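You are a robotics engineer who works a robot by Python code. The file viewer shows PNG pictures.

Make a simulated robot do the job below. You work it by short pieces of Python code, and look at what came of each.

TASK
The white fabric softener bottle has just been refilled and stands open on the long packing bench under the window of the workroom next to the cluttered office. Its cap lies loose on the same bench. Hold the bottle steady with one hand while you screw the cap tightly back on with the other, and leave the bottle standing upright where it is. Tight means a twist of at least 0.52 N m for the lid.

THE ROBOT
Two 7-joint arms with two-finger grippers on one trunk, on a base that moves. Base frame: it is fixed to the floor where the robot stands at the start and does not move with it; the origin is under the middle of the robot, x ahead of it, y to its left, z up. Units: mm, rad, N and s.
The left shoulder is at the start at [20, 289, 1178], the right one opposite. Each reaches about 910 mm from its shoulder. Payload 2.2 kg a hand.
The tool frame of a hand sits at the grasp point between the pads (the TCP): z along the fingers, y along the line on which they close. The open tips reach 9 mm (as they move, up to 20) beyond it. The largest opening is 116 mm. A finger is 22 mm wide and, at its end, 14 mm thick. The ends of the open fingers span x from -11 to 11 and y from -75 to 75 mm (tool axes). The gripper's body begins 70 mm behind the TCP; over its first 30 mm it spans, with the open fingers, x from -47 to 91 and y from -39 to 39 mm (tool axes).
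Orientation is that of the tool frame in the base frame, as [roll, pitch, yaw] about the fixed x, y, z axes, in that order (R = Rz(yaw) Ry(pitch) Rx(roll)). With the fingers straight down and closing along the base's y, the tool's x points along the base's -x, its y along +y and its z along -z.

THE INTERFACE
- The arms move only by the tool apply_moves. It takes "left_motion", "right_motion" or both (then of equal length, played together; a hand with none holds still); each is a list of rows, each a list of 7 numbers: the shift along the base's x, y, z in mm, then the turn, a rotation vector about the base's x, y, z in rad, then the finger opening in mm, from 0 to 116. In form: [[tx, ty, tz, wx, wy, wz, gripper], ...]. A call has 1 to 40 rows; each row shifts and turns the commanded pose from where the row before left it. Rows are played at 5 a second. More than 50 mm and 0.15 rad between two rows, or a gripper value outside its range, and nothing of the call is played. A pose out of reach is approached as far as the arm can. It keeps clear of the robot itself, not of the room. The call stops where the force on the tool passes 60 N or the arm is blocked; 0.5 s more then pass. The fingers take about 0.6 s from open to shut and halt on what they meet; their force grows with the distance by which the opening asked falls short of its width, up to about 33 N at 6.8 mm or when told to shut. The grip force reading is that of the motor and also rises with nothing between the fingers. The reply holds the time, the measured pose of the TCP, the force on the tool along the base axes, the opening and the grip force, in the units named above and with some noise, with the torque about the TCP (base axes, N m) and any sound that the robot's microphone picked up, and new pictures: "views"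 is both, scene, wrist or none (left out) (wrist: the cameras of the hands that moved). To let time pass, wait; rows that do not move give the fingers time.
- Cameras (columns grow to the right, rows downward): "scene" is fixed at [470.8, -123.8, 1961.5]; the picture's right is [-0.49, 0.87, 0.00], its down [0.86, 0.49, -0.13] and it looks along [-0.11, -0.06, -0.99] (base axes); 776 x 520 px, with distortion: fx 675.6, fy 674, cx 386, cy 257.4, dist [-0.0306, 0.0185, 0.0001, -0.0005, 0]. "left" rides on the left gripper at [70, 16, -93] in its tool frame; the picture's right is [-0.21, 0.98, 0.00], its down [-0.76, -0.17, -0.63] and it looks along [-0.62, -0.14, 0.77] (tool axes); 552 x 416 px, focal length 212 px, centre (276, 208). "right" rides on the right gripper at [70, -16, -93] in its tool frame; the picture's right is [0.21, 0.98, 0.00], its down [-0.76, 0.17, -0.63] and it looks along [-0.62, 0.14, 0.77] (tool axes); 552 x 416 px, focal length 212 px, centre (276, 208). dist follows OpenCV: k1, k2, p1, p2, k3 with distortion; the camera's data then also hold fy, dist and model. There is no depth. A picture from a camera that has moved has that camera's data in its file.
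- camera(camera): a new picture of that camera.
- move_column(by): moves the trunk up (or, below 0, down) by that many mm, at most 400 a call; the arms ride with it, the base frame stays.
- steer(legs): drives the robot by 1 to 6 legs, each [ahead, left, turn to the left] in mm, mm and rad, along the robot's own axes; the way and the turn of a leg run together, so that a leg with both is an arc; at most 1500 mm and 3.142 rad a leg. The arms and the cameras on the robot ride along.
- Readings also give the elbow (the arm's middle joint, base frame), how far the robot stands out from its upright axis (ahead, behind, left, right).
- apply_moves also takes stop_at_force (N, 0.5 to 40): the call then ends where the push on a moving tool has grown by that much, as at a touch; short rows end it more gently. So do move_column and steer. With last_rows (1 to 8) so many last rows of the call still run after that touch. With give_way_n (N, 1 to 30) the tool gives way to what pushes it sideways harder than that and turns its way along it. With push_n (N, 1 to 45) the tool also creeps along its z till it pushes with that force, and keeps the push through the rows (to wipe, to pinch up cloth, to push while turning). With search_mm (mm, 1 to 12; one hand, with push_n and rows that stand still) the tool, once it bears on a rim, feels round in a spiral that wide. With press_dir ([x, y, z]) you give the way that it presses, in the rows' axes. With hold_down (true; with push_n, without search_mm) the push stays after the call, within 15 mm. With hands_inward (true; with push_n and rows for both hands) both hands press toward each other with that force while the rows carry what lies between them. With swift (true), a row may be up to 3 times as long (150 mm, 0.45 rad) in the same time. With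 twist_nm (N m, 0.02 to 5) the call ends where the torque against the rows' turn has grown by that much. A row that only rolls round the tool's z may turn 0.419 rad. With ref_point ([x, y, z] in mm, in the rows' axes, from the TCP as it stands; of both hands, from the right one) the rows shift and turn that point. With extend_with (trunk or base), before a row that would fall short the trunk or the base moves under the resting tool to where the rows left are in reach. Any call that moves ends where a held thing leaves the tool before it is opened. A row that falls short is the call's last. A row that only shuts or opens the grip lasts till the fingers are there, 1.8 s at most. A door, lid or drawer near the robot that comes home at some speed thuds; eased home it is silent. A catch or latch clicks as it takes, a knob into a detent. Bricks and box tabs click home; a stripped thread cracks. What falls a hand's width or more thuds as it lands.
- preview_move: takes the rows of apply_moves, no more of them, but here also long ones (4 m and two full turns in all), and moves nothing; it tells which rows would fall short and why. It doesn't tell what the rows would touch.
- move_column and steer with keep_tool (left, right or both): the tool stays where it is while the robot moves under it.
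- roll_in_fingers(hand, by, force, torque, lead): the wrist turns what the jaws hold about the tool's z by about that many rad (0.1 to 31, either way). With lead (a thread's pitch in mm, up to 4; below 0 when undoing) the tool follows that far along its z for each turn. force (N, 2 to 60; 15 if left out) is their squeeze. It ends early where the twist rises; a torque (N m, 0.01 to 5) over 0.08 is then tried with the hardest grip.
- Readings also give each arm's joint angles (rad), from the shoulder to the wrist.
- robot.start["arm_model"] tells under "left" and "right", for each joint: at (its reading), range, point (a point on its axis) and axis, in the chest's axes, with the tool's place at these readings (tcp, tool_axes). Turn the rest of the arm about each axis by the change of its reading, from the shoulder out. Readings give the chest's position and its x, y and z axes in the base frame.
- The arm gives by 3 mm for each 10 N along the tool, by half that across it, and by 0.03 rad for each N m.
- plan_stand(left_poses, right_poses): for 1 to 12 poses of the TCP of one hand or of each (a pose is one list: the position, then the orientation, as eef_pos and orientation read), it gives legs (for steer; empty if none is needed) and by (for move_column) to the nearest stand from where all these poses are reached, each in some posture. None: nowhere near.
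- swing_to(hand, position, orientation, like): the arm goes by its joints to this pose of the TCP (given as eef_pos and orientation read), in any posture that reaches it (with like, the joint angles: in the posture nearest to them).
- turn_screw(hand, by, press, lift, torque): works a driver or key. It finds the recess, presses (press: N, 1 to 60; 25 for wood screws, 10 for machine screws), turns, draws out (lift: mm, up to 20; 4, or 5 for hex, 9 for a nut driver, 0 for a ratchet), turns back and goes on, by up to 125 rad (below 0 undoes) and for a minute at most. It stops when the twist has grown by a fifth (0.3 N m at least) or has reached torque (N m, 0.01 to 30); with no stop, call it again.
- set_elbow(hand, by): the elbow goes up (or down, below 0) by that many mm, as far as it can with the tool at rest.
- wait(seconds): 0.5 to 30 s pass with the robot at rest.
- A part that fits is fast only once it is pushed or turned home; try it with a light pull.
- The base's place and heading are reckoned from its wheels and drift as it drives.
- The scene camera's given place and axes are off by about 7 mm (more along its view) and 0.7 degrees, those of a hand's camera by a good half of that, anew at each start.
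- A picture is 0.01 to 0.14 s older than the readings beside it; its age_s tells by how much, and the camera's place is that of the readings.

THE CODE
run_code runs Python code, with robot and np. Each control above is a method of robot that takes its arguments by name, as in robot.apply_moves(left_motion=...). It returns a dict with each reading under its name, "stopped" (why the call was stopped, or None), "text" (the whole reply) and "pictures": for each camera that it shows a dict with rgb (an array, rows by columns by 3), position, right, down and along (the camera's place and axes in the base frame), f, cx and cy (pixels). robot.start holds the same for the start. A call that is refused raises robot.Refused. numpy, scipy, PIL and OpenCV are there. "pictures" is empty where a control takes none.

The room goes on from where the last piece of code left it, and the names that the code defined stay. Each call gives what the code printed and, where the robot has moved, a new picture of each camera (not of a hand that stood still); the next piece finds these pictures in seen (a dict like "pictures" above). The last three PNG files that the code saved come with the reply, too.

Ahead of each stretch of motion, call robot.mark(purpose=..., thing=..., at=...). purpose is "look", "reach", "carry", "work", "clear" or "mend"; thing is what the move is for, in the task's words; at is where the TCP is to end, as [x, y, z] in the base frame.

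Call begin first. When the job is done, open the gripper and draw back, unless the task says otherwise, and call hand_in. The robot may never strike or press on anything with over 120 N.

Request:
begin()

```text
The code runs in /workdir/runs/start0.
time: 0.0
left_eef_pos: [472.7, 18.6, 1350.3]
left_orientation: [3.137, -0.002, -3.141]
left_force: [-0.6, -0.8, -0.1]
left_moment: [-0.03, 0.03, -0.02]
left_grip_width: 114.4
left_grip_force: 0.0
left_joint angles: [2.665, -0.138, 0.7, 0.984, -0.206, -1.7, 0.66]
left_elbow: [203.0, 218.5, 1484.2]
right_eef_pos: [338.4, -332.5, 1283.8]
right_orientation: [3.141, -0.002, 3.141]
right_force: [-0.8, 0.8, 0.1]
right_moment: [-0.02, -0.03, 0.03]
right_grip_width: 114.3
right_grip_force: 0.0
right_joint angles: [2.965, 0.857, 0.78, 1.943, -0.723, -1.709, 0.789]
right_elbow: [87.1, -549.8, 1423.8]
trunk travel left (down, up): [-322.0, 168.0]
robot x, y, heading: [-1.3, 2.1, 0.001]
stands out: [528.0, 275.0, 350.0, 637.0]
chest position: [4.0, -1.8, 1176.8]
chest axes: [[1.0, 0.0, -0.003], [0.0, 1.0, 0.0026], [0.003, -0.0026, 1.0]]
at 0 s; pictures: scene, right, left
```

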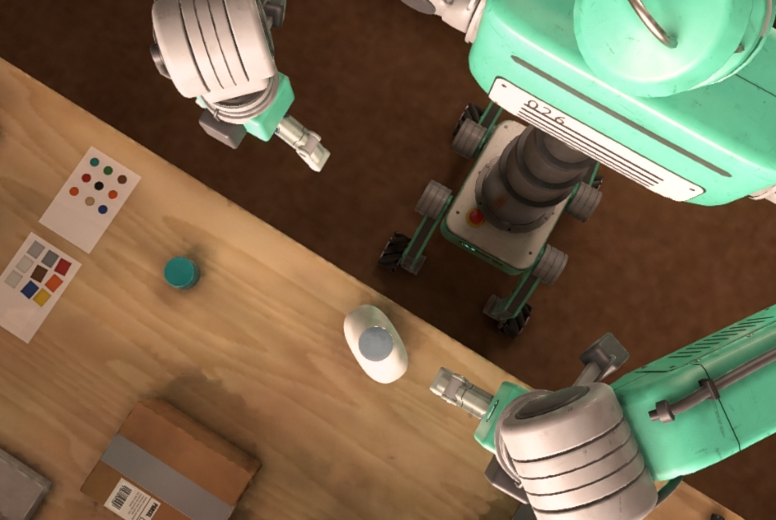

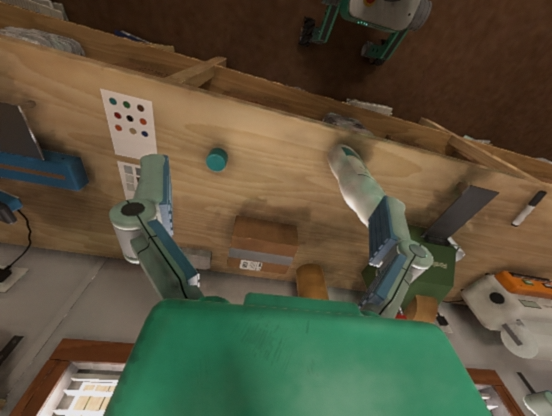

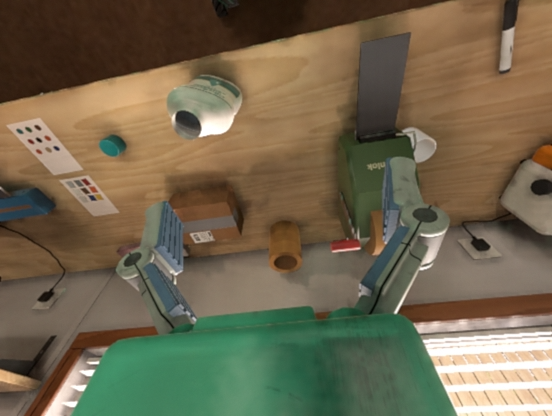

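```python
import numpy as np, cv2
from PIL import Image
S=robot.start
print(S.keys())
for k,p in S['pictures'].items():
    print(k,{a:b for a,b in p.items() if a!='rgb'})
print(S['arm_model'])
def crop(p,x0,y0,x1,y1,s,name):
    im=Image.fromarray(p['rgb'][y0:y1,x0:x1]).resize(((x1-x0)*s,(y1-y0)*s),Image.BICUBIC); im.save(name)
P=S['pictures']
crop(P['scene'],320,280,440,400,8,'a.png')
crop(P['left'],150,55,270,155,8,'b.png')
crop(P['right'],310,125,430,245,8,'c.png')
```

```text
dict_keys(['stopped', 'text', 'time', 'left_eef_pos', 'left_orientation', 'left_force', 'left_moment', 'left_grip_width', 'left_grip_force', 'left_joint angles', 'left_elbow', 'right_eef_pos', 'right_orientation', 'right_force', 'right_moment', 'right_grip_width', 'right_grip_force', 'right_joint angles', 'right_elbow', 'trunk travel left (down, up)', 'robot x, y, heading', 'stands out', 'chest position', 'chest axes', 'pictures', 'arm_model'])
scene {'position': array([ 470.8, -123.8, 1961.5]), 'right': array([-0.494 ,  0.8695,  0.    ]), 'down': array([ 0.8625,  0.4901, -0.1261]), 'along': array([-0.1097, -0.0623, -0.992 ]), 'f': 675.6, 'cx': 386.0, 'cy': 257.4, 'fy': 674.0, 'dist': array([-0.0306,  0.0185,  0.0001, -0.0005,  0.    ]), 'model': 'radial', 'age_s': 0.03}
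right {'position': array([ 267.3, -350.1, 1378.1]), 'right': array([-0.2139,  0.9769,  0.0014]), 'down': array([0.7566, 0.1647, 0.6329]), 'along': array([ 0.618 ,  0.1363, -0.7743]), 'f': 212.0, 'cx': 276.0, 'cy': 208.0, 'age_s': 0.036}
left {'position': array([ 403.8,   31.9, 1442.7]), 'right': array([0.2166, 0.9763, 0.0013]), 'down': array([ 0.7564, -0.1687,  0.632 ]), 'along': array([ 0.6172, -0.1359, -0.775 ]), 'f': 212.0, 'cx': 276.0, 'cy': 208.0, 'age_s': 0.028}
{'left': {'at': [2.66564, -0.13736, 0.70005, 0.98367, -0.20525, -1.69908, 0.65904], 'range': [[-1.15192, 2.96706], [-0.40143, 2.56563], [-2.56563, 2.56563], [0.03491, 2.51327], [-2.86234, 2.86234], [-2.00713, 2.00713], [-3.00197, 3.00197]], 'point': [[16.4, 218.7, 0.5], [16.4, 291.7, 0.3], [65.7, 277.0, 96.7], [200.7, 222.7, 308.1], [285.6, 165.0, 352.9], [464.6, 26.4, 383.7], [464.8, 26.1, 328.7]], 'axis': [[0.0, -1.0, 0.0026], [-0.8902, 0.0012, 0.4555], [-0.4512, 0.1347, -0.8822], [0.6212, 0.7571, -0.2022], [-0.7834, 0.6068, -0.1346], [-0.6124, -0.7905, 0.0002], [-0.0051, 0.0043, 1.0]], 'slides': [False, False, False, False, False, False, False], 'tcp': [465.6, 25.5, 176.1], 'tool_axes': [[-1.0, 0.0001, -0.0051], [0.0002, 1.0, -0.0043], [0.0051, -0.0043, -1.0]]}, 'right': {'at': [2.96549, 0.85765, 0.77964, 1.94325, -0.72222, -1.70833, 0.78959], 'range': [[-1.15192, 2.96706], [-0.40143, 2.56563], [-2.56563, 2.56563], [0.03491, 2.51327], [-2.86234, 2.86234], [-2.00713, 2.00713], [-3.00197, 3.00197]], 'point': [[16.4, -212.5, 1.7], [16.4, -285.5, 1.8], [28.7, -367.9, 72.4], [82.2, -545.7, 249.7], [169.4, -486.8, 287.8], [328.6, -325.9, 319.2], [328.9, -326.2, 264.2]], 'axis': [[0.0, -1.0, 0.0026], [0.9851, -0.0005, -0.1722], [0.1126, -0.7546, 0.6465], [-0.5999, 0.467, 0.6496], [0.6968, 0.7039, 0.1374], [0.71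, -0.7042, 0.0068], [0.005, -0.0045, -1.0]], 'slides': [False, False, False, False, False, False, False], 'tcp': [329.7, -326.9, 111.6], 'tool_axes': [[-1.0, 0.0, -0.005], [0.0001, 1.0, -0.0045], [0.005, -0.0045, -1.0]]}}
at 0 s; pictures: a.png, b.png, c.png
```

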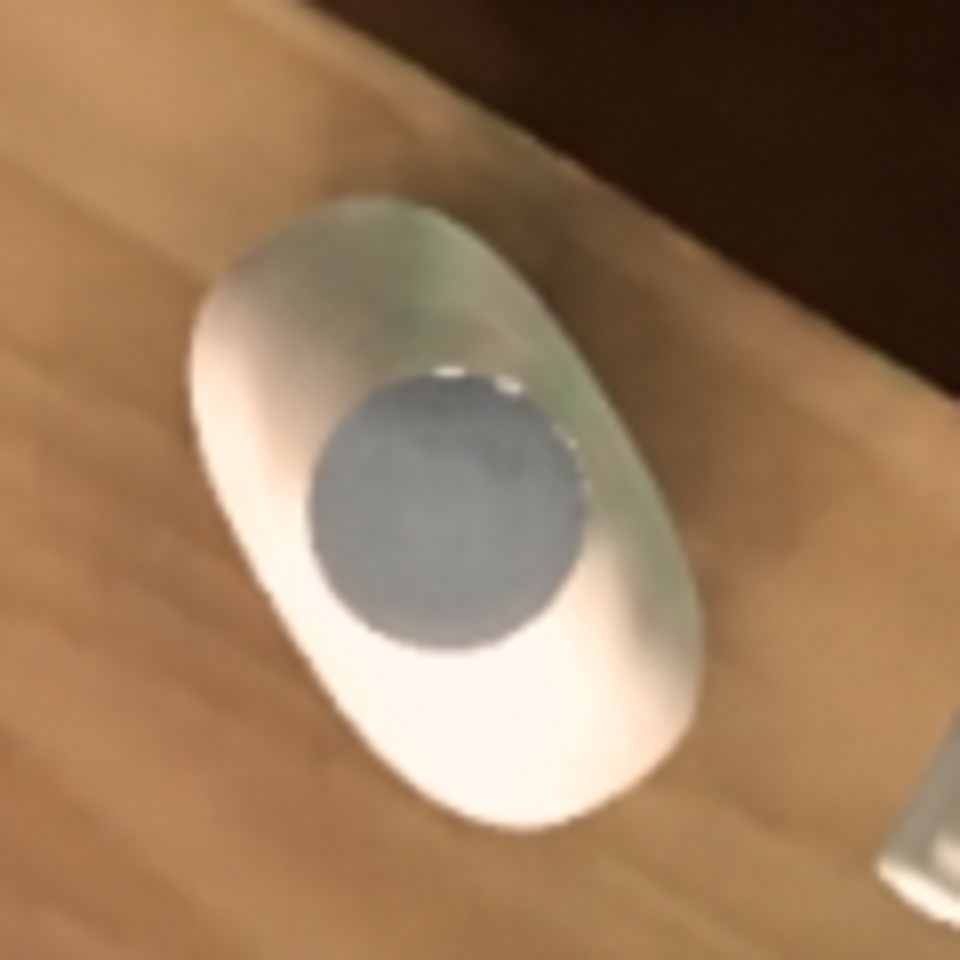

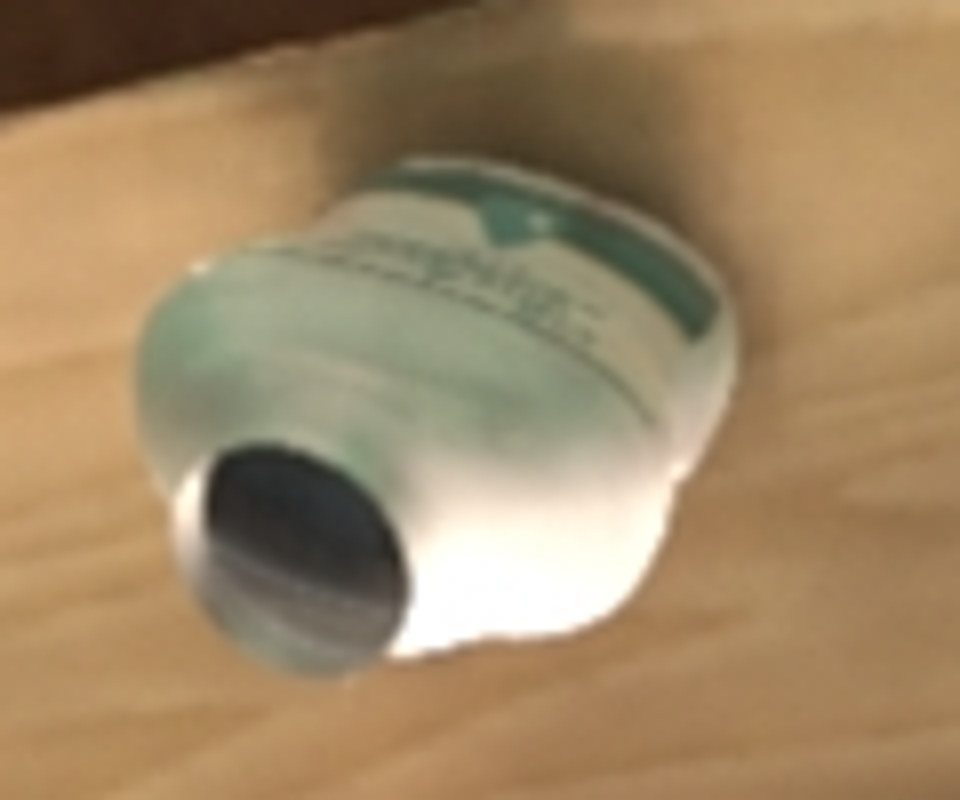

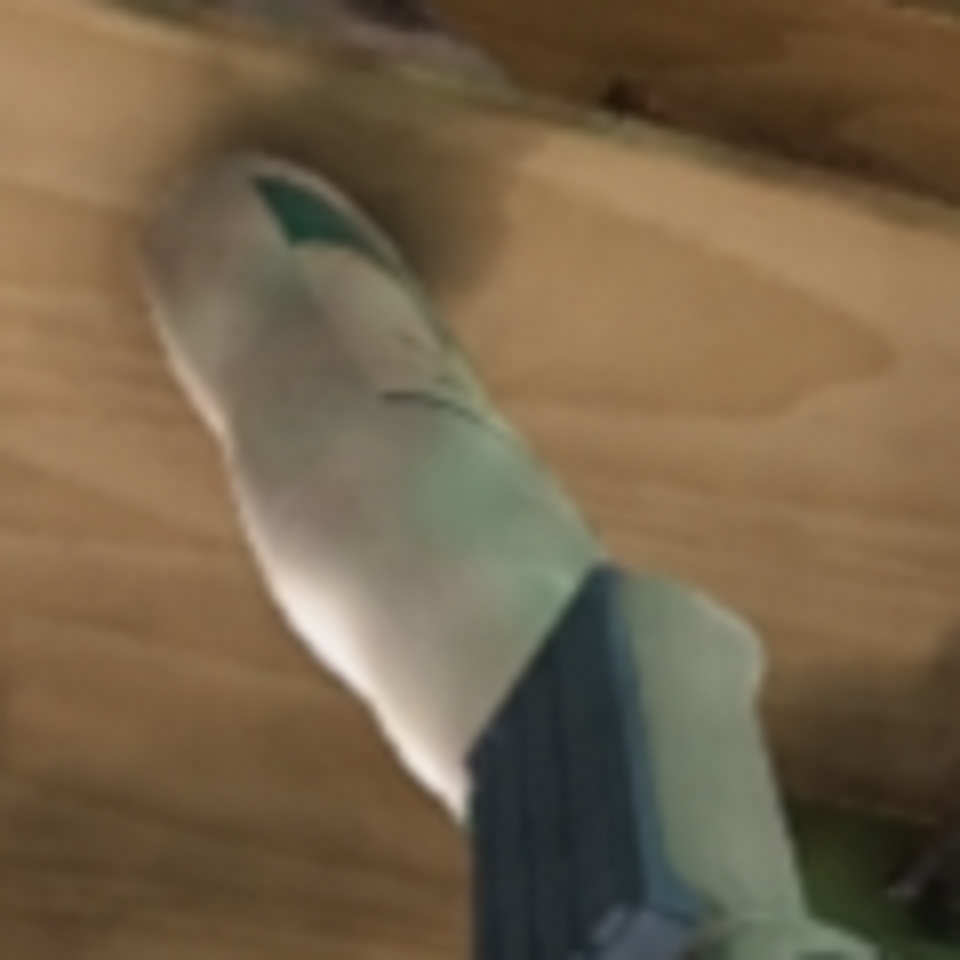

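```python
def ray(p,u,v):
    if 'dist' in p:
        K=np.array([[p['f'],0,p['cx']],[0,p['fy'],p['cy']],[0,0,1]])
        x,y=cv2.undistortPoints(np.array([[[u,v]]],float),K,np.array(p['dist']))[0,0]
    else:
        x,y=(u-p['cx'])/p['f'],(v-p['cy'])/p['f']
    d=x*np.array(p['right'])+y*np.array(p['down'])+np.array(p['along'])
    return np.array(p['position'],float),d/np.linalg.norm(d)
def proj(p,X):
    X=np.atleast_2d(X)-np.array(p['position'])
    x=X@p['right']/(X@p['along']); y=X@p['down']/(X@p['along'])
    if 'dist' in p:
        k1,k2,p1,p2,k3=p['dist']; r2=x*x+y*y; s=1+k1*r2+k2*r2**2
        x,y=x*s+2*p1*x*y+p2*(r2+2*x*x),y*s+p1*(r2+2*y*y)+2*p2*x*y
    return np.c_[p['cx']+p['f']*x,p['cy']+p.get('fy',p['f'])*y]
def tri(*rs):
    A=np.zeros((3,3));b=np.zeros(3)
    for o,d in rs:
        M=np.eye(3)-np.outer(d,d);A+=M;b+=M@o
    X=np.linalg.solve(A,b)
    return X.round(1),[round(float(np.linalg.norm(np.cross(X-o,d))),1) for o,d in rs]
def atz(p,u,v,z):
    o,d=ray(p,u,v);return o+d*(z-o[2])/d[2]
sc,L,R=P['scene'],P['left'],P['right']
print('mouth',tri(ray(sc,320+447/8-.5,280+512/8-.5),ray(L,150+298/8-.5,55+560/8-.5)))
print('cap',tri(ray(sc,180,272),ray(L,109.5,146.5),ray(R,216,161)))
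def tile(items,name):
    ims=[]
    for p,x0,y0,x1,y1,s in items:
        ims.append(Image.fromarray(p['rgb'][y0:y1,x0:x1]).resize(((x1-x0)*s,(y1-y0)*s),Image.BICUBIC))
    W=sum(i.width for i in ims);H=max(i.height for i in ims)
    o=Image.new('RGB',(W,H));x=0
    for i in ims:o.paste(i,(x,0));x+=i.width
    o.save(name)
tile([(sc,155,247,205,297,10),(L,88,120,138,170,10),(R,192,135,242,185,10)],'a.png')
tile([(sc,30,135,150,260,4),(L,0,105,100,205,5),(R,85,80,185,180,5)],'b.png')
crop(L,0,0,552,416,2,'c.png')
```

```text
mouth (array([ 480.1, -134.3, 1090.4]), [2.4, 2.4])
cap (array([ 533.2, -450.4,  903.8]), [10.4, 2.3, 8.6])
at 0 s; pictures: a.png, b.png, c.png
```

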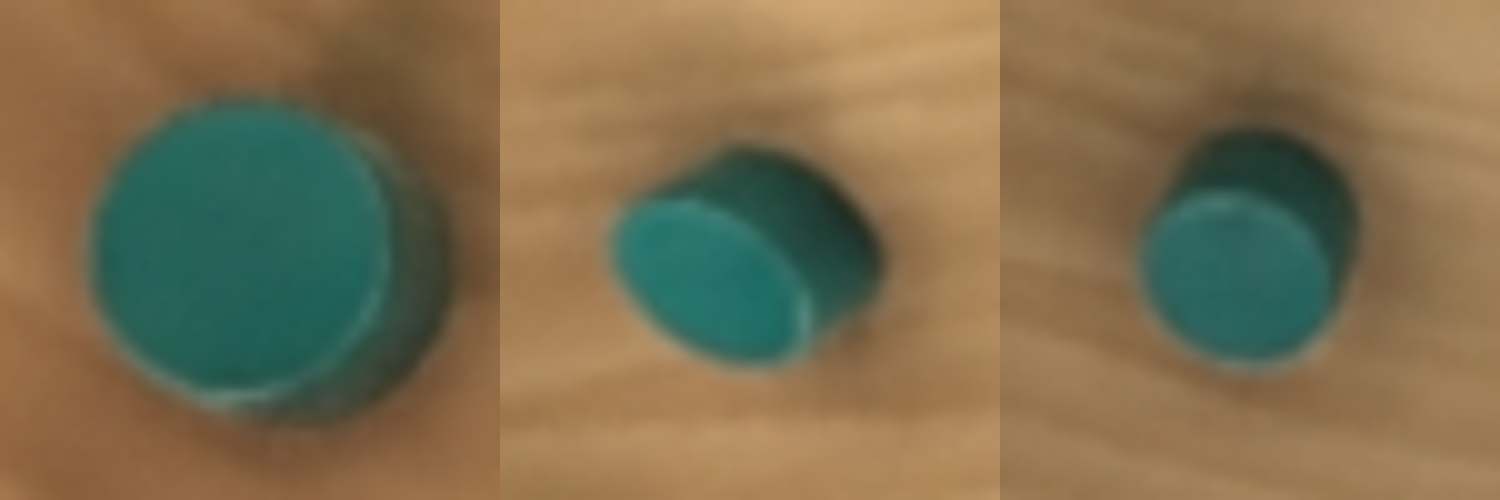

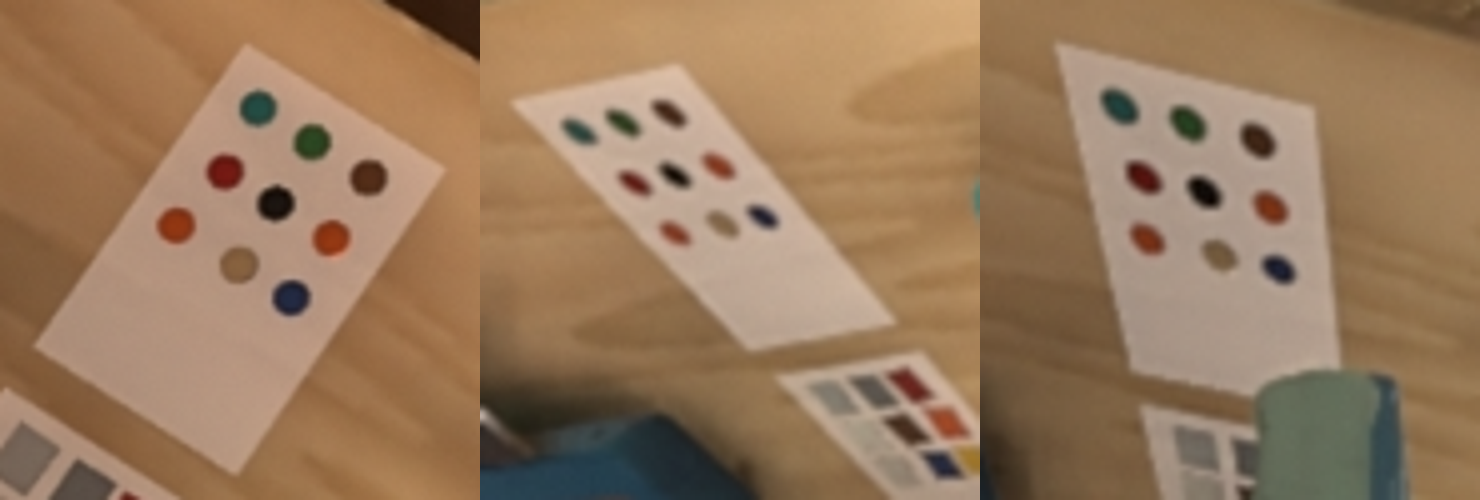

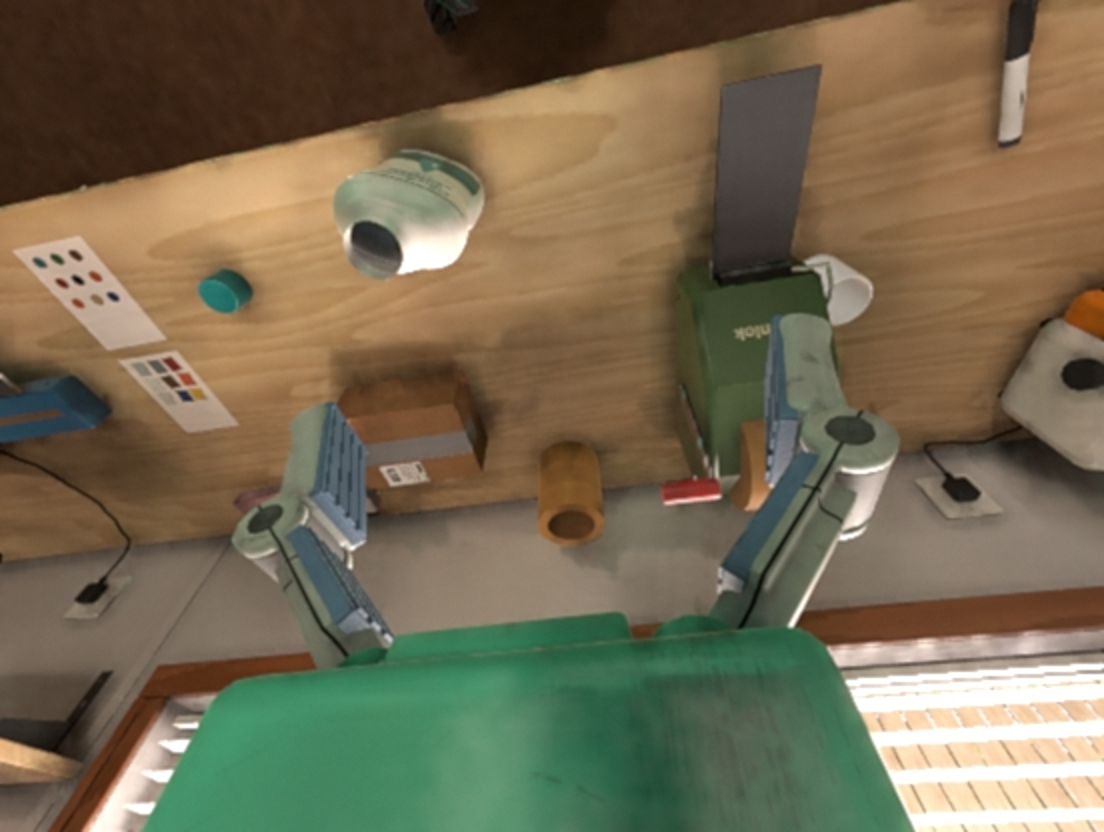

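```python
from scipy.optimize import least_squares
from scipy.spatial.transform import Rotation as Rot
def px(x0,y0,s,ox,u,v): return (x0+(u-ox)/s-.5,y0+v/s-.5)
ds=[(258,108),(312,142),(369,177),(225,172),(276,203),(331,238),(176,225),(239,264),(291,297),(246,44),(446,169),(237,475),(34,346)]
dl=[(579,131),(623,122),(669,113),(635,183),(675,175),(718,165),(675,233),(722,224),(763,216),(511,102),(680,64),(897,323),(752,351)]
dr=[(1119,106),(1188,123),(1257,140),(1143,177),(1204,191),(1270,207),(1147,239),(1219,255),(1278,269),(1055,42),(1314,107),None,(1133,371)]
obs=[]
for a,b,c in zip(ds,dl,dr):
    o={'scene':px(30,135,4,0,*a),'left':px(0,105,5,480,*b)}
    if c:o['right']=px(85,80,5,980,*c)
    obs.append(o)
obs.append({'scene':px(155,247,10,0,240,250),'left':px(88,120,10,500,710,283),'right':px(192,135,10,1000,1236,283)})
obs.append({'scene':px(320,280,8,0,447,512),'left':px(150,55,8,0,292,560)})
for o in obs: print(tri(*[ray(P[k],*v) for k,v in o.items()]), tri(*[ray(P[k],*v) for k,v in o.items() if k!='scene']) if len(o)==3 else '')
tile([(sc,70,385,280,520,4),(L,160,175,260,255,6)],'a.png')
tile([(R,215,205,315,285,8)],'b.png')
tile([(sc,260,100,350,190,7),(sc,420,345,510,435,7)],'c.png')
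```

```text
(array([ 451.3, -686.4,  868. ]), [9.0, 2.4, 9.0]) (array([ 448. , -667. ,  882.8]), [0.2, 0.2])
(array([ 452.3, -657.9,  868.9]), [9.4, 2.3, 9.1]) (array([ 449. , -639.9,  882.9]), [0.1, 0.1])
(array([ 453.2, -628.5,  870.1]), [9.5, 2.0, 8.9]) (array([ 450.3, -612.4,  882.5]), [0.2, 0.2])
(array([ 481.1, -683.1,  868.6]), [9.1, 2.3, 9.0]) (array([ 477.1, -664.4,  882.6]), [0.0, 0.0])
(array([ 481.8, -656.8,  869.3]), [9.4, 2.0, 9.0]) (array([ 478.1, -639.7,  882.1]), [0.1, 0.1])
(array([ 482.5, -627.8,  870.4]), [9.8, 2.4, 9.1]) (array([ 478.6, -611.5,  882.9]), [0.0, 0.0])
(array([ 510.2, -687.9,  869.3]), [9.5, 2.6, 9.2]) (array([ 505.5, -668.9,  883.1]), [0.3, 0.3])
(array([ 510.9, -655.3,  870.6]), [9.6, 2.2, 9.0]) (array([ 506.5, -638.3,  883.2]), [0.1, 0.1])
(array([ 511.9, -628.5,  871. ]), [9.8, 2.4, 8.9]) (array([ 507.8, -612.9,  882.6]), [0.1, 0.1])
(array([ 430.8, -707. ,  867.2]), [8.4, 2.0, 8.8]) (array([ 428. , -686.9,  882.5]), [0.1, 0.1])
(array([ 434.2, -602.7,  868.2]), [10.0, 2.2, 9.2]) (array([ 431.7, -587.1,  880.6]), [0.0, 0.0])
(array([ 588.1, -626.3,  852.6]), [1.8, 1.8]) 
(array([ 582.9, -710.3,  870.7]), [9.9, 2.1, 9.1]) (array([ 577.4, -692.3,  882.6]), [0.1, 0.1])
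(array([ 534.1, -450.7,  910.1]), [10.5, 2.9, 8.2]) (array([ 530.9, -441.4,  916.1]), [0.4, 0.4])
(array([ 479.8, -134.5, 1092.3]), [2.0, 2.0])
at 0 s; pictures: a.png, b.png, c.png
```

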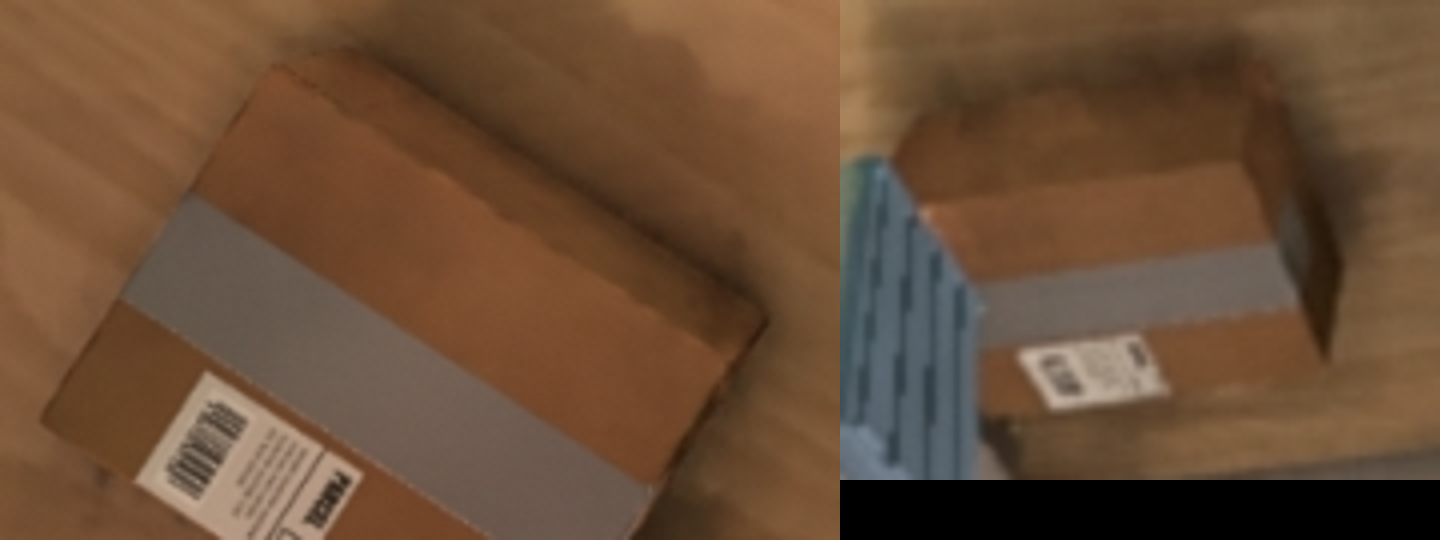

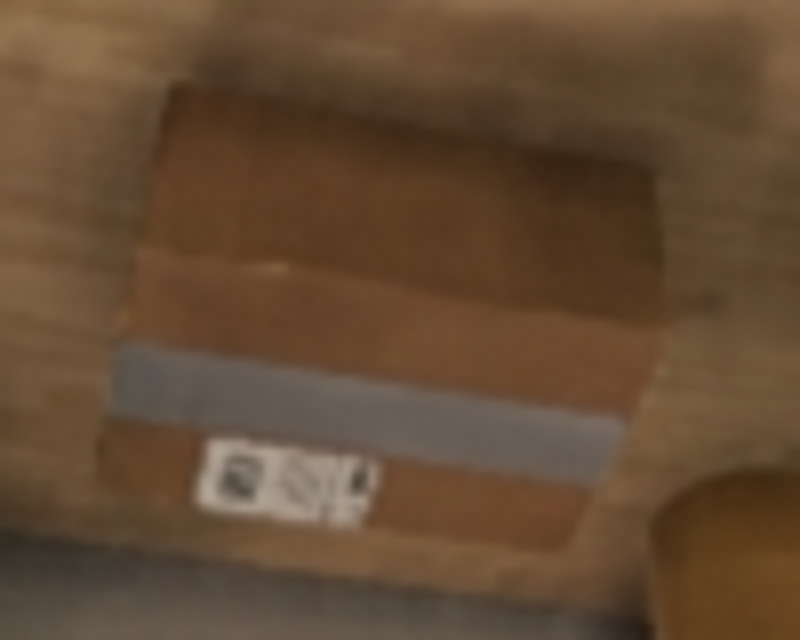

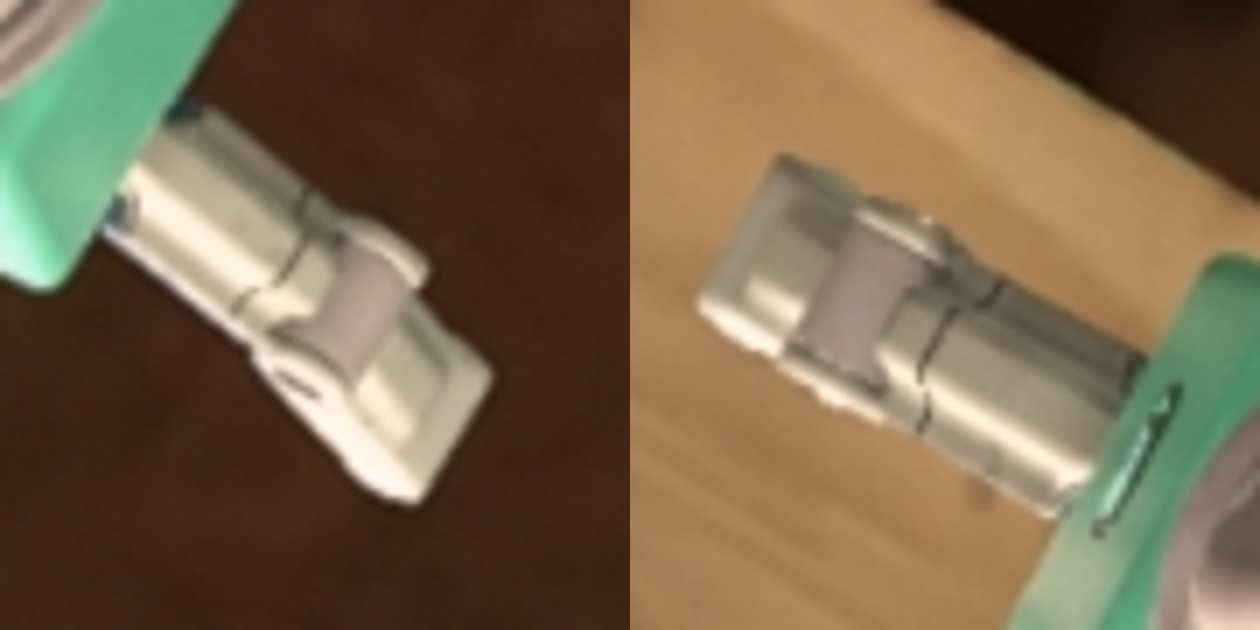

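```python
obs.append({'scene':px(70,385,4,0,206,371),'left':px(160,175,6,840,1017,350),'right':px(215,205,8,0,206,436)})
obs.append({'scene':px(70,385,4,0,366,474),'left':px(160,175,6,840,1143,334),'right':px(215,205,8,0,383,458)})
obs.append({'scene':px(70,385,4,0,134,481),'left':px(160,175,6,840,1051,411),'right':px(215,205,8,0,194,508)})
obs.append({'scene':px(70,385,4,0,652,487),'left':px(160,175,6,840,1274,242),'right':px(215,205,8,0,628,420)})
def Rtool(r,h): return Rot.from_euler('xyz',r[h+'_orientation']).as_matrix()
def corr(p,e):
    # e: 3 shift (cam axes), 3 rot (cam axes)
    M=np.c_[p['right'],p['down'],p['along']]
    M2=M@Rot.from_rotvec(e[3:]).as_matrix()
    q=dict(p);q['position']=np.array(p['position'])+M@e[:3];q['right'],q['down'],q['along']=M2.T
    return q
tipR=np.array(S['right_eef_pos'])+Rtool(S,'right')@[0,72,7]
tipL=np.array(S['left_eef_pos'])+Rtool(S,'left')@[0,-72,7]
uR=px(260,100,7,0,456,438);uL=px(420,345,7,630,738,228)
print(proj(sc,tipR),uR,proj(sc,tipL),uL)
names=['scene','left','right']
X0=np.array([tri(*[ray(P[k],*v) for k,v in o.items()])[0] for o in obs])
sig={'scene':np.array([5,5,9,.008,.008,.008]),'left':np.array([2.5,2.5,3,.0045,.0045,.0045])};sig['right']=sig['left']
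def res(x):
    E={k:x[6*i:6*i+6] for i,k in enumerate(names)};X=x[19:].reshape(-1,3)
    C={k:corr(P[k],E[k]) for k in names};r=[]
    for k in names:r+=list(E[k]/sig[k])
    for i,o in enumerate(obs):
        for k,v in o.items(): r+=list((proj(C[k],X[i])[0]-v)/(.25 if i<9 else .5))
        if i<13:r.append((X[i,2]-x[18])/.2)
    r+=list((proj(C['scene'],tipR)[0]-uR)/2.5);r+=list((proj(C['scene'],tipL)[0]-uL)/2.5)
    return np.array(r)
f=least_squares(res,np.r_[np.zeros(18),880,X0.ravel()],x_scale='jac')
np.set_printoptions(suppress=True,precision=3,linewidth=150)
print(f.cost,f.x[:18].reshape(3,6),f.x[18]);print(f.x[19:].reshape(-1,3)[12:])
cov=np.linalg.inv(f.jac.T@f.jac);print(np.sqrt(np.diag(cov))[19:].reshape(-1,3)[12:15])
E={k:f.x[6*i:6*i+6] for i,k in enumerate(names)};C={k:corr(P[k],E[k]) for k in names}
XX=f.x[19:].reshape(-1,3);capc=XX[13];mouth=XX[14]
# sizes
print('cap d',np.linalg.norm(atz(C['scene'],*px(155,247,10,0,88,250),capc[2])-atz(C['scene'],*px(155,247,10,0,392,250),capc[2])))
print('mouth d',np.linalg.norm(atz(C['scene'],*px(320,280,8,0,308,512),mouth[2])-atz(C['scene'],*px(320,280,8,0,587,512),mouth[2])))
outl=[(375,195),(440,210),(500,260),(570,350),(640,470),(690,570),(703,650),(690,730),(630,790),(530,830),(450,810),(370,745),(290,640),(220,510),(190,400),(195,320),(240,260),(310,210)]
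for z in (1000,):
    O=np.array([atz(C['scene'],*px(320,280,8,0,*a),z) for a in outl]);print(O)
    print(cv2.fitEllipse(O[:,:2].astype(np.float32)))
for u,v in [(0,57),(300,243),(520,383)]:print(atz(C['scene'],u,v,f.x[18]))
for u,v in [(361,43),(410,33),(357,135),(395,130),(339,138)]:print(atz(C['left'],u,v,f.x[18]))
```

```text
[[334.58756954 166.44411431]] (324.6428571428571, 162.07142857142856) [[452.77524841 383.59504274]] (434.92857142857144, 377.07142857142856)
9.434335715407029 [[ 5.972  1.004 -1.026 -0.006  0.009 -0.002]
 [ 1.965 -0.252  0.144  0.002  0.001 -0.003]
 [-0.193  0.155 -1.699 -0.002  0.     0.002]] 879.1338935147409
[[ 579.092 -695.275  879.135]
 [ 532.887 -442.256  913.18 ]
 [ 476.067 -119.777 1117.285]
 [ 823.64  -342.104  965.841]
 [ 826.238 -273.09   964.497]
 [ 867.302 -342.854  969.967]
 [ 779.007 -182.452  966.062]]
[[3.27  5.659 6.189]
 [2.557 3.319 5.494]
 [1.69  1.592 4.218]]
cap d 47.49325265240921
mouth d 43.28740043750045
[[ 434.7   -158.986 1000.   ]
 [ 431.292 -147.616 1000.   ]
 [ 433.732 -133.939 1000.   ]
 [ 441.451 -115.241 1000.   ]
 [ 453.747  -93.998 1000.   ]
 [ 464.679  -77.649 1000.   ]
 [ 475.75   -68.754 1000.   ]
 [ 489.048  -63.867 1000.   ]
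 [ 503.36   -67.893 1000.   ]
 [ 518.088  -79.73  1000.   ]
 [ 522.015  -93.665 1000.   ]
 [ 519.152 -111.507 1000.   ]
 [ 510.23  -132.882 1000.   ]
 [ 496.599 -155.008 1000.   ]
 [ 482.451 -169.327 1000.   ]
 [ 469.768 -175.651 1000.   ]
 [ 456.601 -174.048 1000.   ]
 [ 442.74  -167.692 1000.   ]]
((477.2256774902344, -120.36103820800781), (72.21012878417969, 123.24764251708984), 150.28009033203125)
[ 375.642 -906.109  879.134]
[ 398.089 -306.518  879.134]
[418.863 110.145 879.134]
[453.734 205.518 879.134]
[458.528 303.075 879.134]
[651.708 201.503 879.134]
[659.479 299.059 879.134]
[649.702 154.213 879.134]
at 0 s; pictures: none, as the robot has not moved
```

```python
ax=mouth[:2]
def closest(p,u,v):
    o,d=ray(p,u,v);t=((ax-o[:2])@d[:2])/(d[:2]@d[:2]);X=o+t*d;return round(X[2]),round(float(np.linalg.norm(X[:2]-ax)),1)
print('right cam, left edge');print([closest(C['right'],*px(310,125,8,0,*a)) for a in [(138,250),(150,310),(185,380),(225,450),(235,500),(265,580),(310,650),(365,705),(400,760),(460,820)]])
print('right cam, right edge');print([closest(C['right'],*px(310,125,8,0,*a)) for a in [(330,185),(380,235),(420,295),(460,360),(490,410),(530,455),(570,510),(600,560)]])
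print('left cam');print([closest(C['left'],*px(150,55,8,0,*a)) for a in [(735,320),(738,380),(715,440),(680,485),(665,540),(625,605),(570,635),(480,642),(400,657)]])
print([closest(C['left'],*px(150,55,8,0,*a)) for a in [(400,160),(330,205),(300,235),(230,250),(160,305),(135,370),(150,460),(175,500)]])
print('tape',tri(ray(C['left'],361,43),ray(C['right'],470,185)),tri(ray(C['left'],410,33),ray(C['right'],499,192)))
tile([(L,320,100,450,270,5),(R,345,170,510,340,5)],'a.png')
```

```text
right cam, left edge
[(810, 37.3), (854, 41.3), (902, 39.5), (946, 36.6), (971, 39.5), (1010, 40.3), (1042, 36.6), (1066, 29.9), (1087, 27.8), (1110, 21.5)]
right cam, right edge
[(837, 28.0), (882, 32.0), (922, 31.8), (960, 30.9), (986, 30.2), (1010, 32.0), (1036, 32.5), (1056, 31.7)]
left cam
[(768, 44.9), (841, 54.9), (911, 56.9), (959, 54.1), (1004, 57.0), (1052, 55.6), (1077, 48.5), (1098, 34.3), (1121, 24.3)]
[(949, 46.7), (1006, 45.2), (1030, 43.0), (1067, 46.2), (1105, 43.7), (1124, 37.4), (1135, 25.6), (1136, 18.8)]
tape (array([449. , 189.4, 932.1]), [0.1, 0.1]) (array([452.2, 277.8, 933. ]), [1.2, 1.2])
at 0 s; pictures: a.png
```

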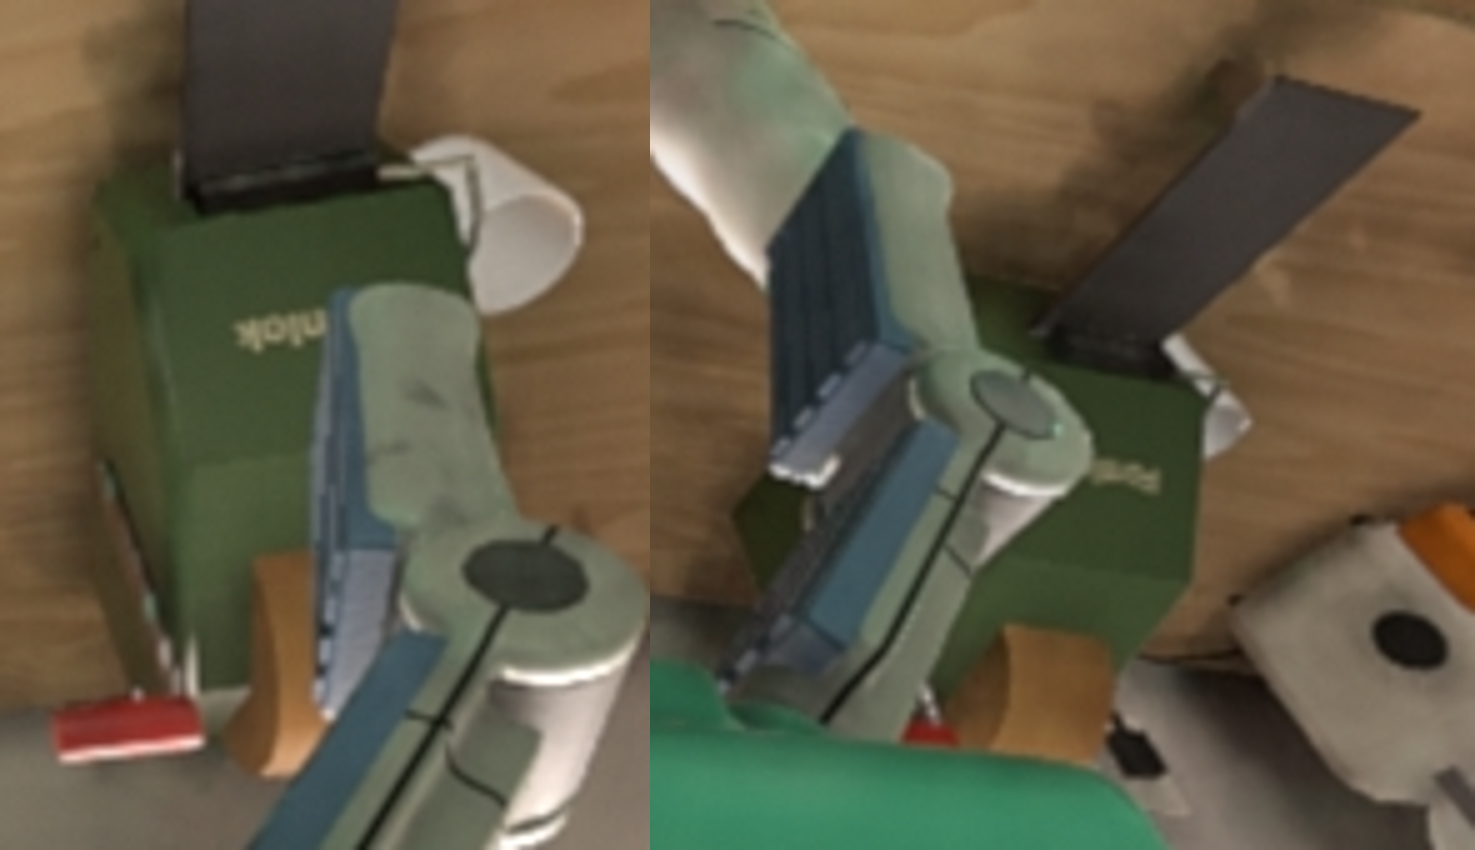

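```python
from scipy.spatial.transform import Slerp
from scipy.interpolate import CubicSpline
def Rside(a,t):
    u=np.array([np.cos(a),np.sin(a),0]);up=np.array([0,0,1.])
    z=-u*np.cos(t)-up*np.sin(t);x=up*np.cos(t)-u*np.sin(t)
    return np.c_[x,np.cross(z,x),z]
def Rdown(y): return Rot.from_euler('z',y).as_matrix()@np.diag([-1.,1,-1])
def ease(n):
    t=np.linspace(0,1,n+1);v=np.minimum(1,np.minimum((t[:-1]+.5/n),(1-t[:-1]-.5/n))/.25);v=np.sin(v*np.pi/2)
    return np.r_[0,np.cumsum(v)]/v.sum()
def bez(pts,s):
    pts=[np.array(p,float) for p in pts]
    while len(pts)>1: pts=[a*(1-s)+b*s for a,b in zip(pts,pts[1:])]
    return pts[0]
def path(pts,R0,R1,n,rv=None):
    if rv is None: rv=Rot.from_matrix(R1@R0.T).as_rotvec()
    return [(bez(pts,s),Rot.from_rotvec(np.array(rv)*s).as_matrix()@R0) for s in ease(n)]
def rows(ps,g0,g1=None):
    g1=g0 if g1 is None else g1;n=len(ps)-1;o=[]
    for i,((p,A),(q,B)) in enumerate(zip(ps,ps[1:])):
        o.append([float(v) for v in (*(q-p),*Rot.from_matrix(B@A.T).as_rotvec(),g0+(g1-g0)*(i+1)/n)])
    return o
def fk(h,q,r):
    m=S['arm_model'][h];T=np.eye(4);pts=[]
    for i in range(7):
        a=np.array(m['axis'][i]);p=np.array(m['point'][i]);pts.append((T@np.r_[p,1])[:3])
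        Q=Rot.from_rotvec(a/np.linalg.norm(a)*(q[i]-m['at'][i])).as_matrix();A=np.eye(4);A[:3,:3]=Q;A[:3,3]=p-Q@p;T=T@A
    Cx=np.array(r['chest axes']).T;c=np.array(r['chest position'])
    return c+Cx@(T@np.r_[m['tcp'],1])[:3],Cx@T[:3,:3]@np.array(m['tool_axes']).T,np.array(pts)@Cx.T+c
def track(h,ps,r):
    q=np.array(r[h+'_joint angles']);rg=np.array(S['arm_model'][h]['range']);out=[]
    for p,A in ps:
        q0=q.copy()
        def e(q):
            a,B,_=fk(h,q,r);return np.r_[a-p,300*Rot.from_matrix(B@A.T).as_rotvec(),10*(q-q0)]
        q=least_squares(e,np.clip(q,rg[:,0]+1e-3,rg[:,1]-1e-3),bounds=(rg[:,0],rg[:,1])).x;out.append(q)
    return out
ang=np.radians(60.3);u=np.array([np.cos(ang),np.sin(ang),0])
pre=np.r_[476.5,-120,1040]+u*105
ps=path([S['left_eef_pos'],[520,20,1200],pre+u*25+[0,0,50],pre],Rtool(S,'left'),Rside(ang,np.radians(22)),18)
rw=rows(ps,114);print(np.abs(np.array(rw)).max(0))
fin=np.r_[476.5,-120,990]+u*8
ps2=path([pre,fin],ps[-1][1],Rside(ang,np.radians(7)),10)
qs=track('left',ps+ps2,S)
for i in (0,5,10,14,18,24,29):print(qs[i],fk('left',qs[i],S)[2][[3,5]].round().tolist())
print(robot.preview_move(left_motion=rw+rows(ps2,114))['text'])
```

```text
[  7.708   4.575  27.201   0.042   0.072   0.063 114.   ]
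[ 2.65  -0.154  0.699  0.954 -0.206 -1.714  0.661] [[210.0, 214.0, 1481.0], [473.0, 18.0, 1558.0]]
[ 2.461 -0.101  0.662  1.017 -0.066 -1.61   0.822] [[266.0, 234.0, 1442.0], [548.0, 49.0, 1453.0]]
[ 2.171 -0.024  0.648  1.023  0.15  -1.479  0.995] [[334.0, 262.0, 1363.0], [619.0, 94.0, 1296.0]]
[ 1.976  0.051  0.677  1.06   0.339 -1.352  1.091] [[365.0, 289.0, 1299.0], [634.0, 125.0, 1179.0]]
[ 1.885  0.107  0.712  1.128  0.46  -1.253  1.121] [[374.0, 308.0, 1268.0], [624.0, 138.0, 1118.0]]
[ 1.782  0.077  0.779  1.144  0.524 -1.2    1.054] [[382.0, 296.0, 1232.0], [604.0, 104.0, 1067.0]]
[ 1.661  0.028  0.845  1.119  0.58  -1.173  0.984] [[385.0, 277.0, 1190.0], [583.0, 66.0, 1015.0]]
every row is in reach
at 0 s; pictures: scene
```

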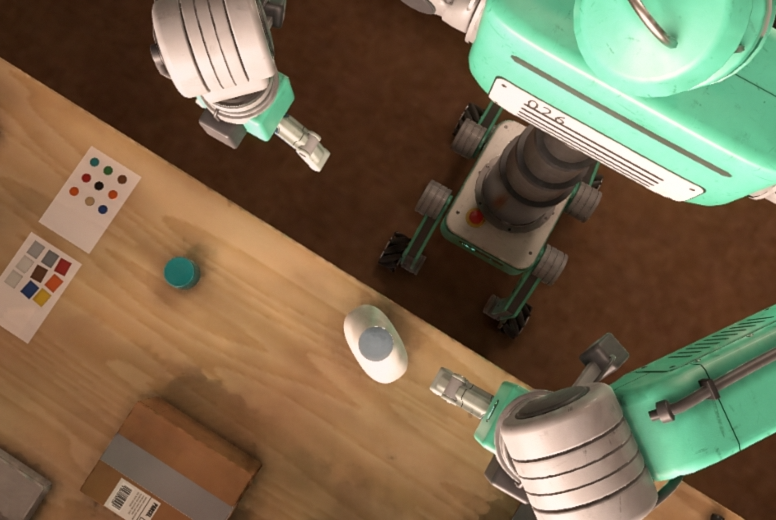

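```python
hp=np.array([[x,y,z] for x in(-11,11) for y in(-75,-57,57,75) for z in(-30,12)]+[[x,y,-70] for x in(-47,100) for y in(-39,0,39)])
def clr(p,A):
    W=hp@A.T+p;d=W[:,:2]-ax;a=np.abs(d@u[:2]);b=np.abs(d@[-u[1],u[0]])
    h=np.hypot(np.maximum(a-28,0),b)-37
    return np.hypot(np.maximum(h,0),np.maximum(W[:,2]-1125,0)).min()
c=[round(clr(*x)) for x in ps];print(c)
assert min(c)>30
robot.mark(purpose='reach',thing='fabric softener bottle',at=fin.round().tolist())
r1=robot.apply_moves(left_motion=rw,views='both');print(r1['text'])
cmdL=ps[-1]
r1R=robot.camera(camera='right')['pictures']['right']
crop(r1['pictures']['left'],0,0,552,416,2,'a.png')
crop(r1['pictures']['scene'],300,280,500,480,5,'b.png')
```

```text
[213, 208, 194, 173, 149, 123, 100, 80, 63, 46, 36, 35, 39, 42, 45, 46, 47, 47, 47]
time: 4.1
left_eef_pos: [530.9, -29.2, 1040.0]
left_orientation: [3.132, -1.184, -2.076]
left_force: [-1.1, -0.3, 0.1]
left_moment: [-0.01, -0.02, 0.02]
left_grip_width: 114.4
left_grip_force: 0.1
left_joint angles: [1.897, 0.117, 0.707, 1.15, 0.464, -1.244, 1.115]
left_elbow: [369.1, 309.4, 1272.1]
right_eef_pos: [338.3, -332.5, 1283.7]
right_orientation: [3.139, -0.002, 3.141]
right_force: [-0.8, -0.6, 0.1]
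right_moment: [0.03, -0.02, -0.01]
right_grip_width: 114.3
right_grip_force: 0.0
right_joint angles: [2.969, 0.862, 0.778, 1.946, -0.723, -1.709, 0.791]
right_elbow: [83.0, -548.9, 1421.6]
left joints allow a turn about the tool's z of: [4.712, -2.094]
trunk travel left (down, up): [-322.0, 168.0]
robot x, y, heading: [-1.3, 2.1, 0.001]
stands out: [684.0, 274.0, 389.0, 637.0]
chest position: [5.7, -2.7, 1178.5]
chest axes: [[1.0, 0.0, -0.0039], [0.0, 1.0, 0.002], [0.0039, -0.002, 1.0]]
at 4 s; pictures: scene, left, a.png, b.png
```

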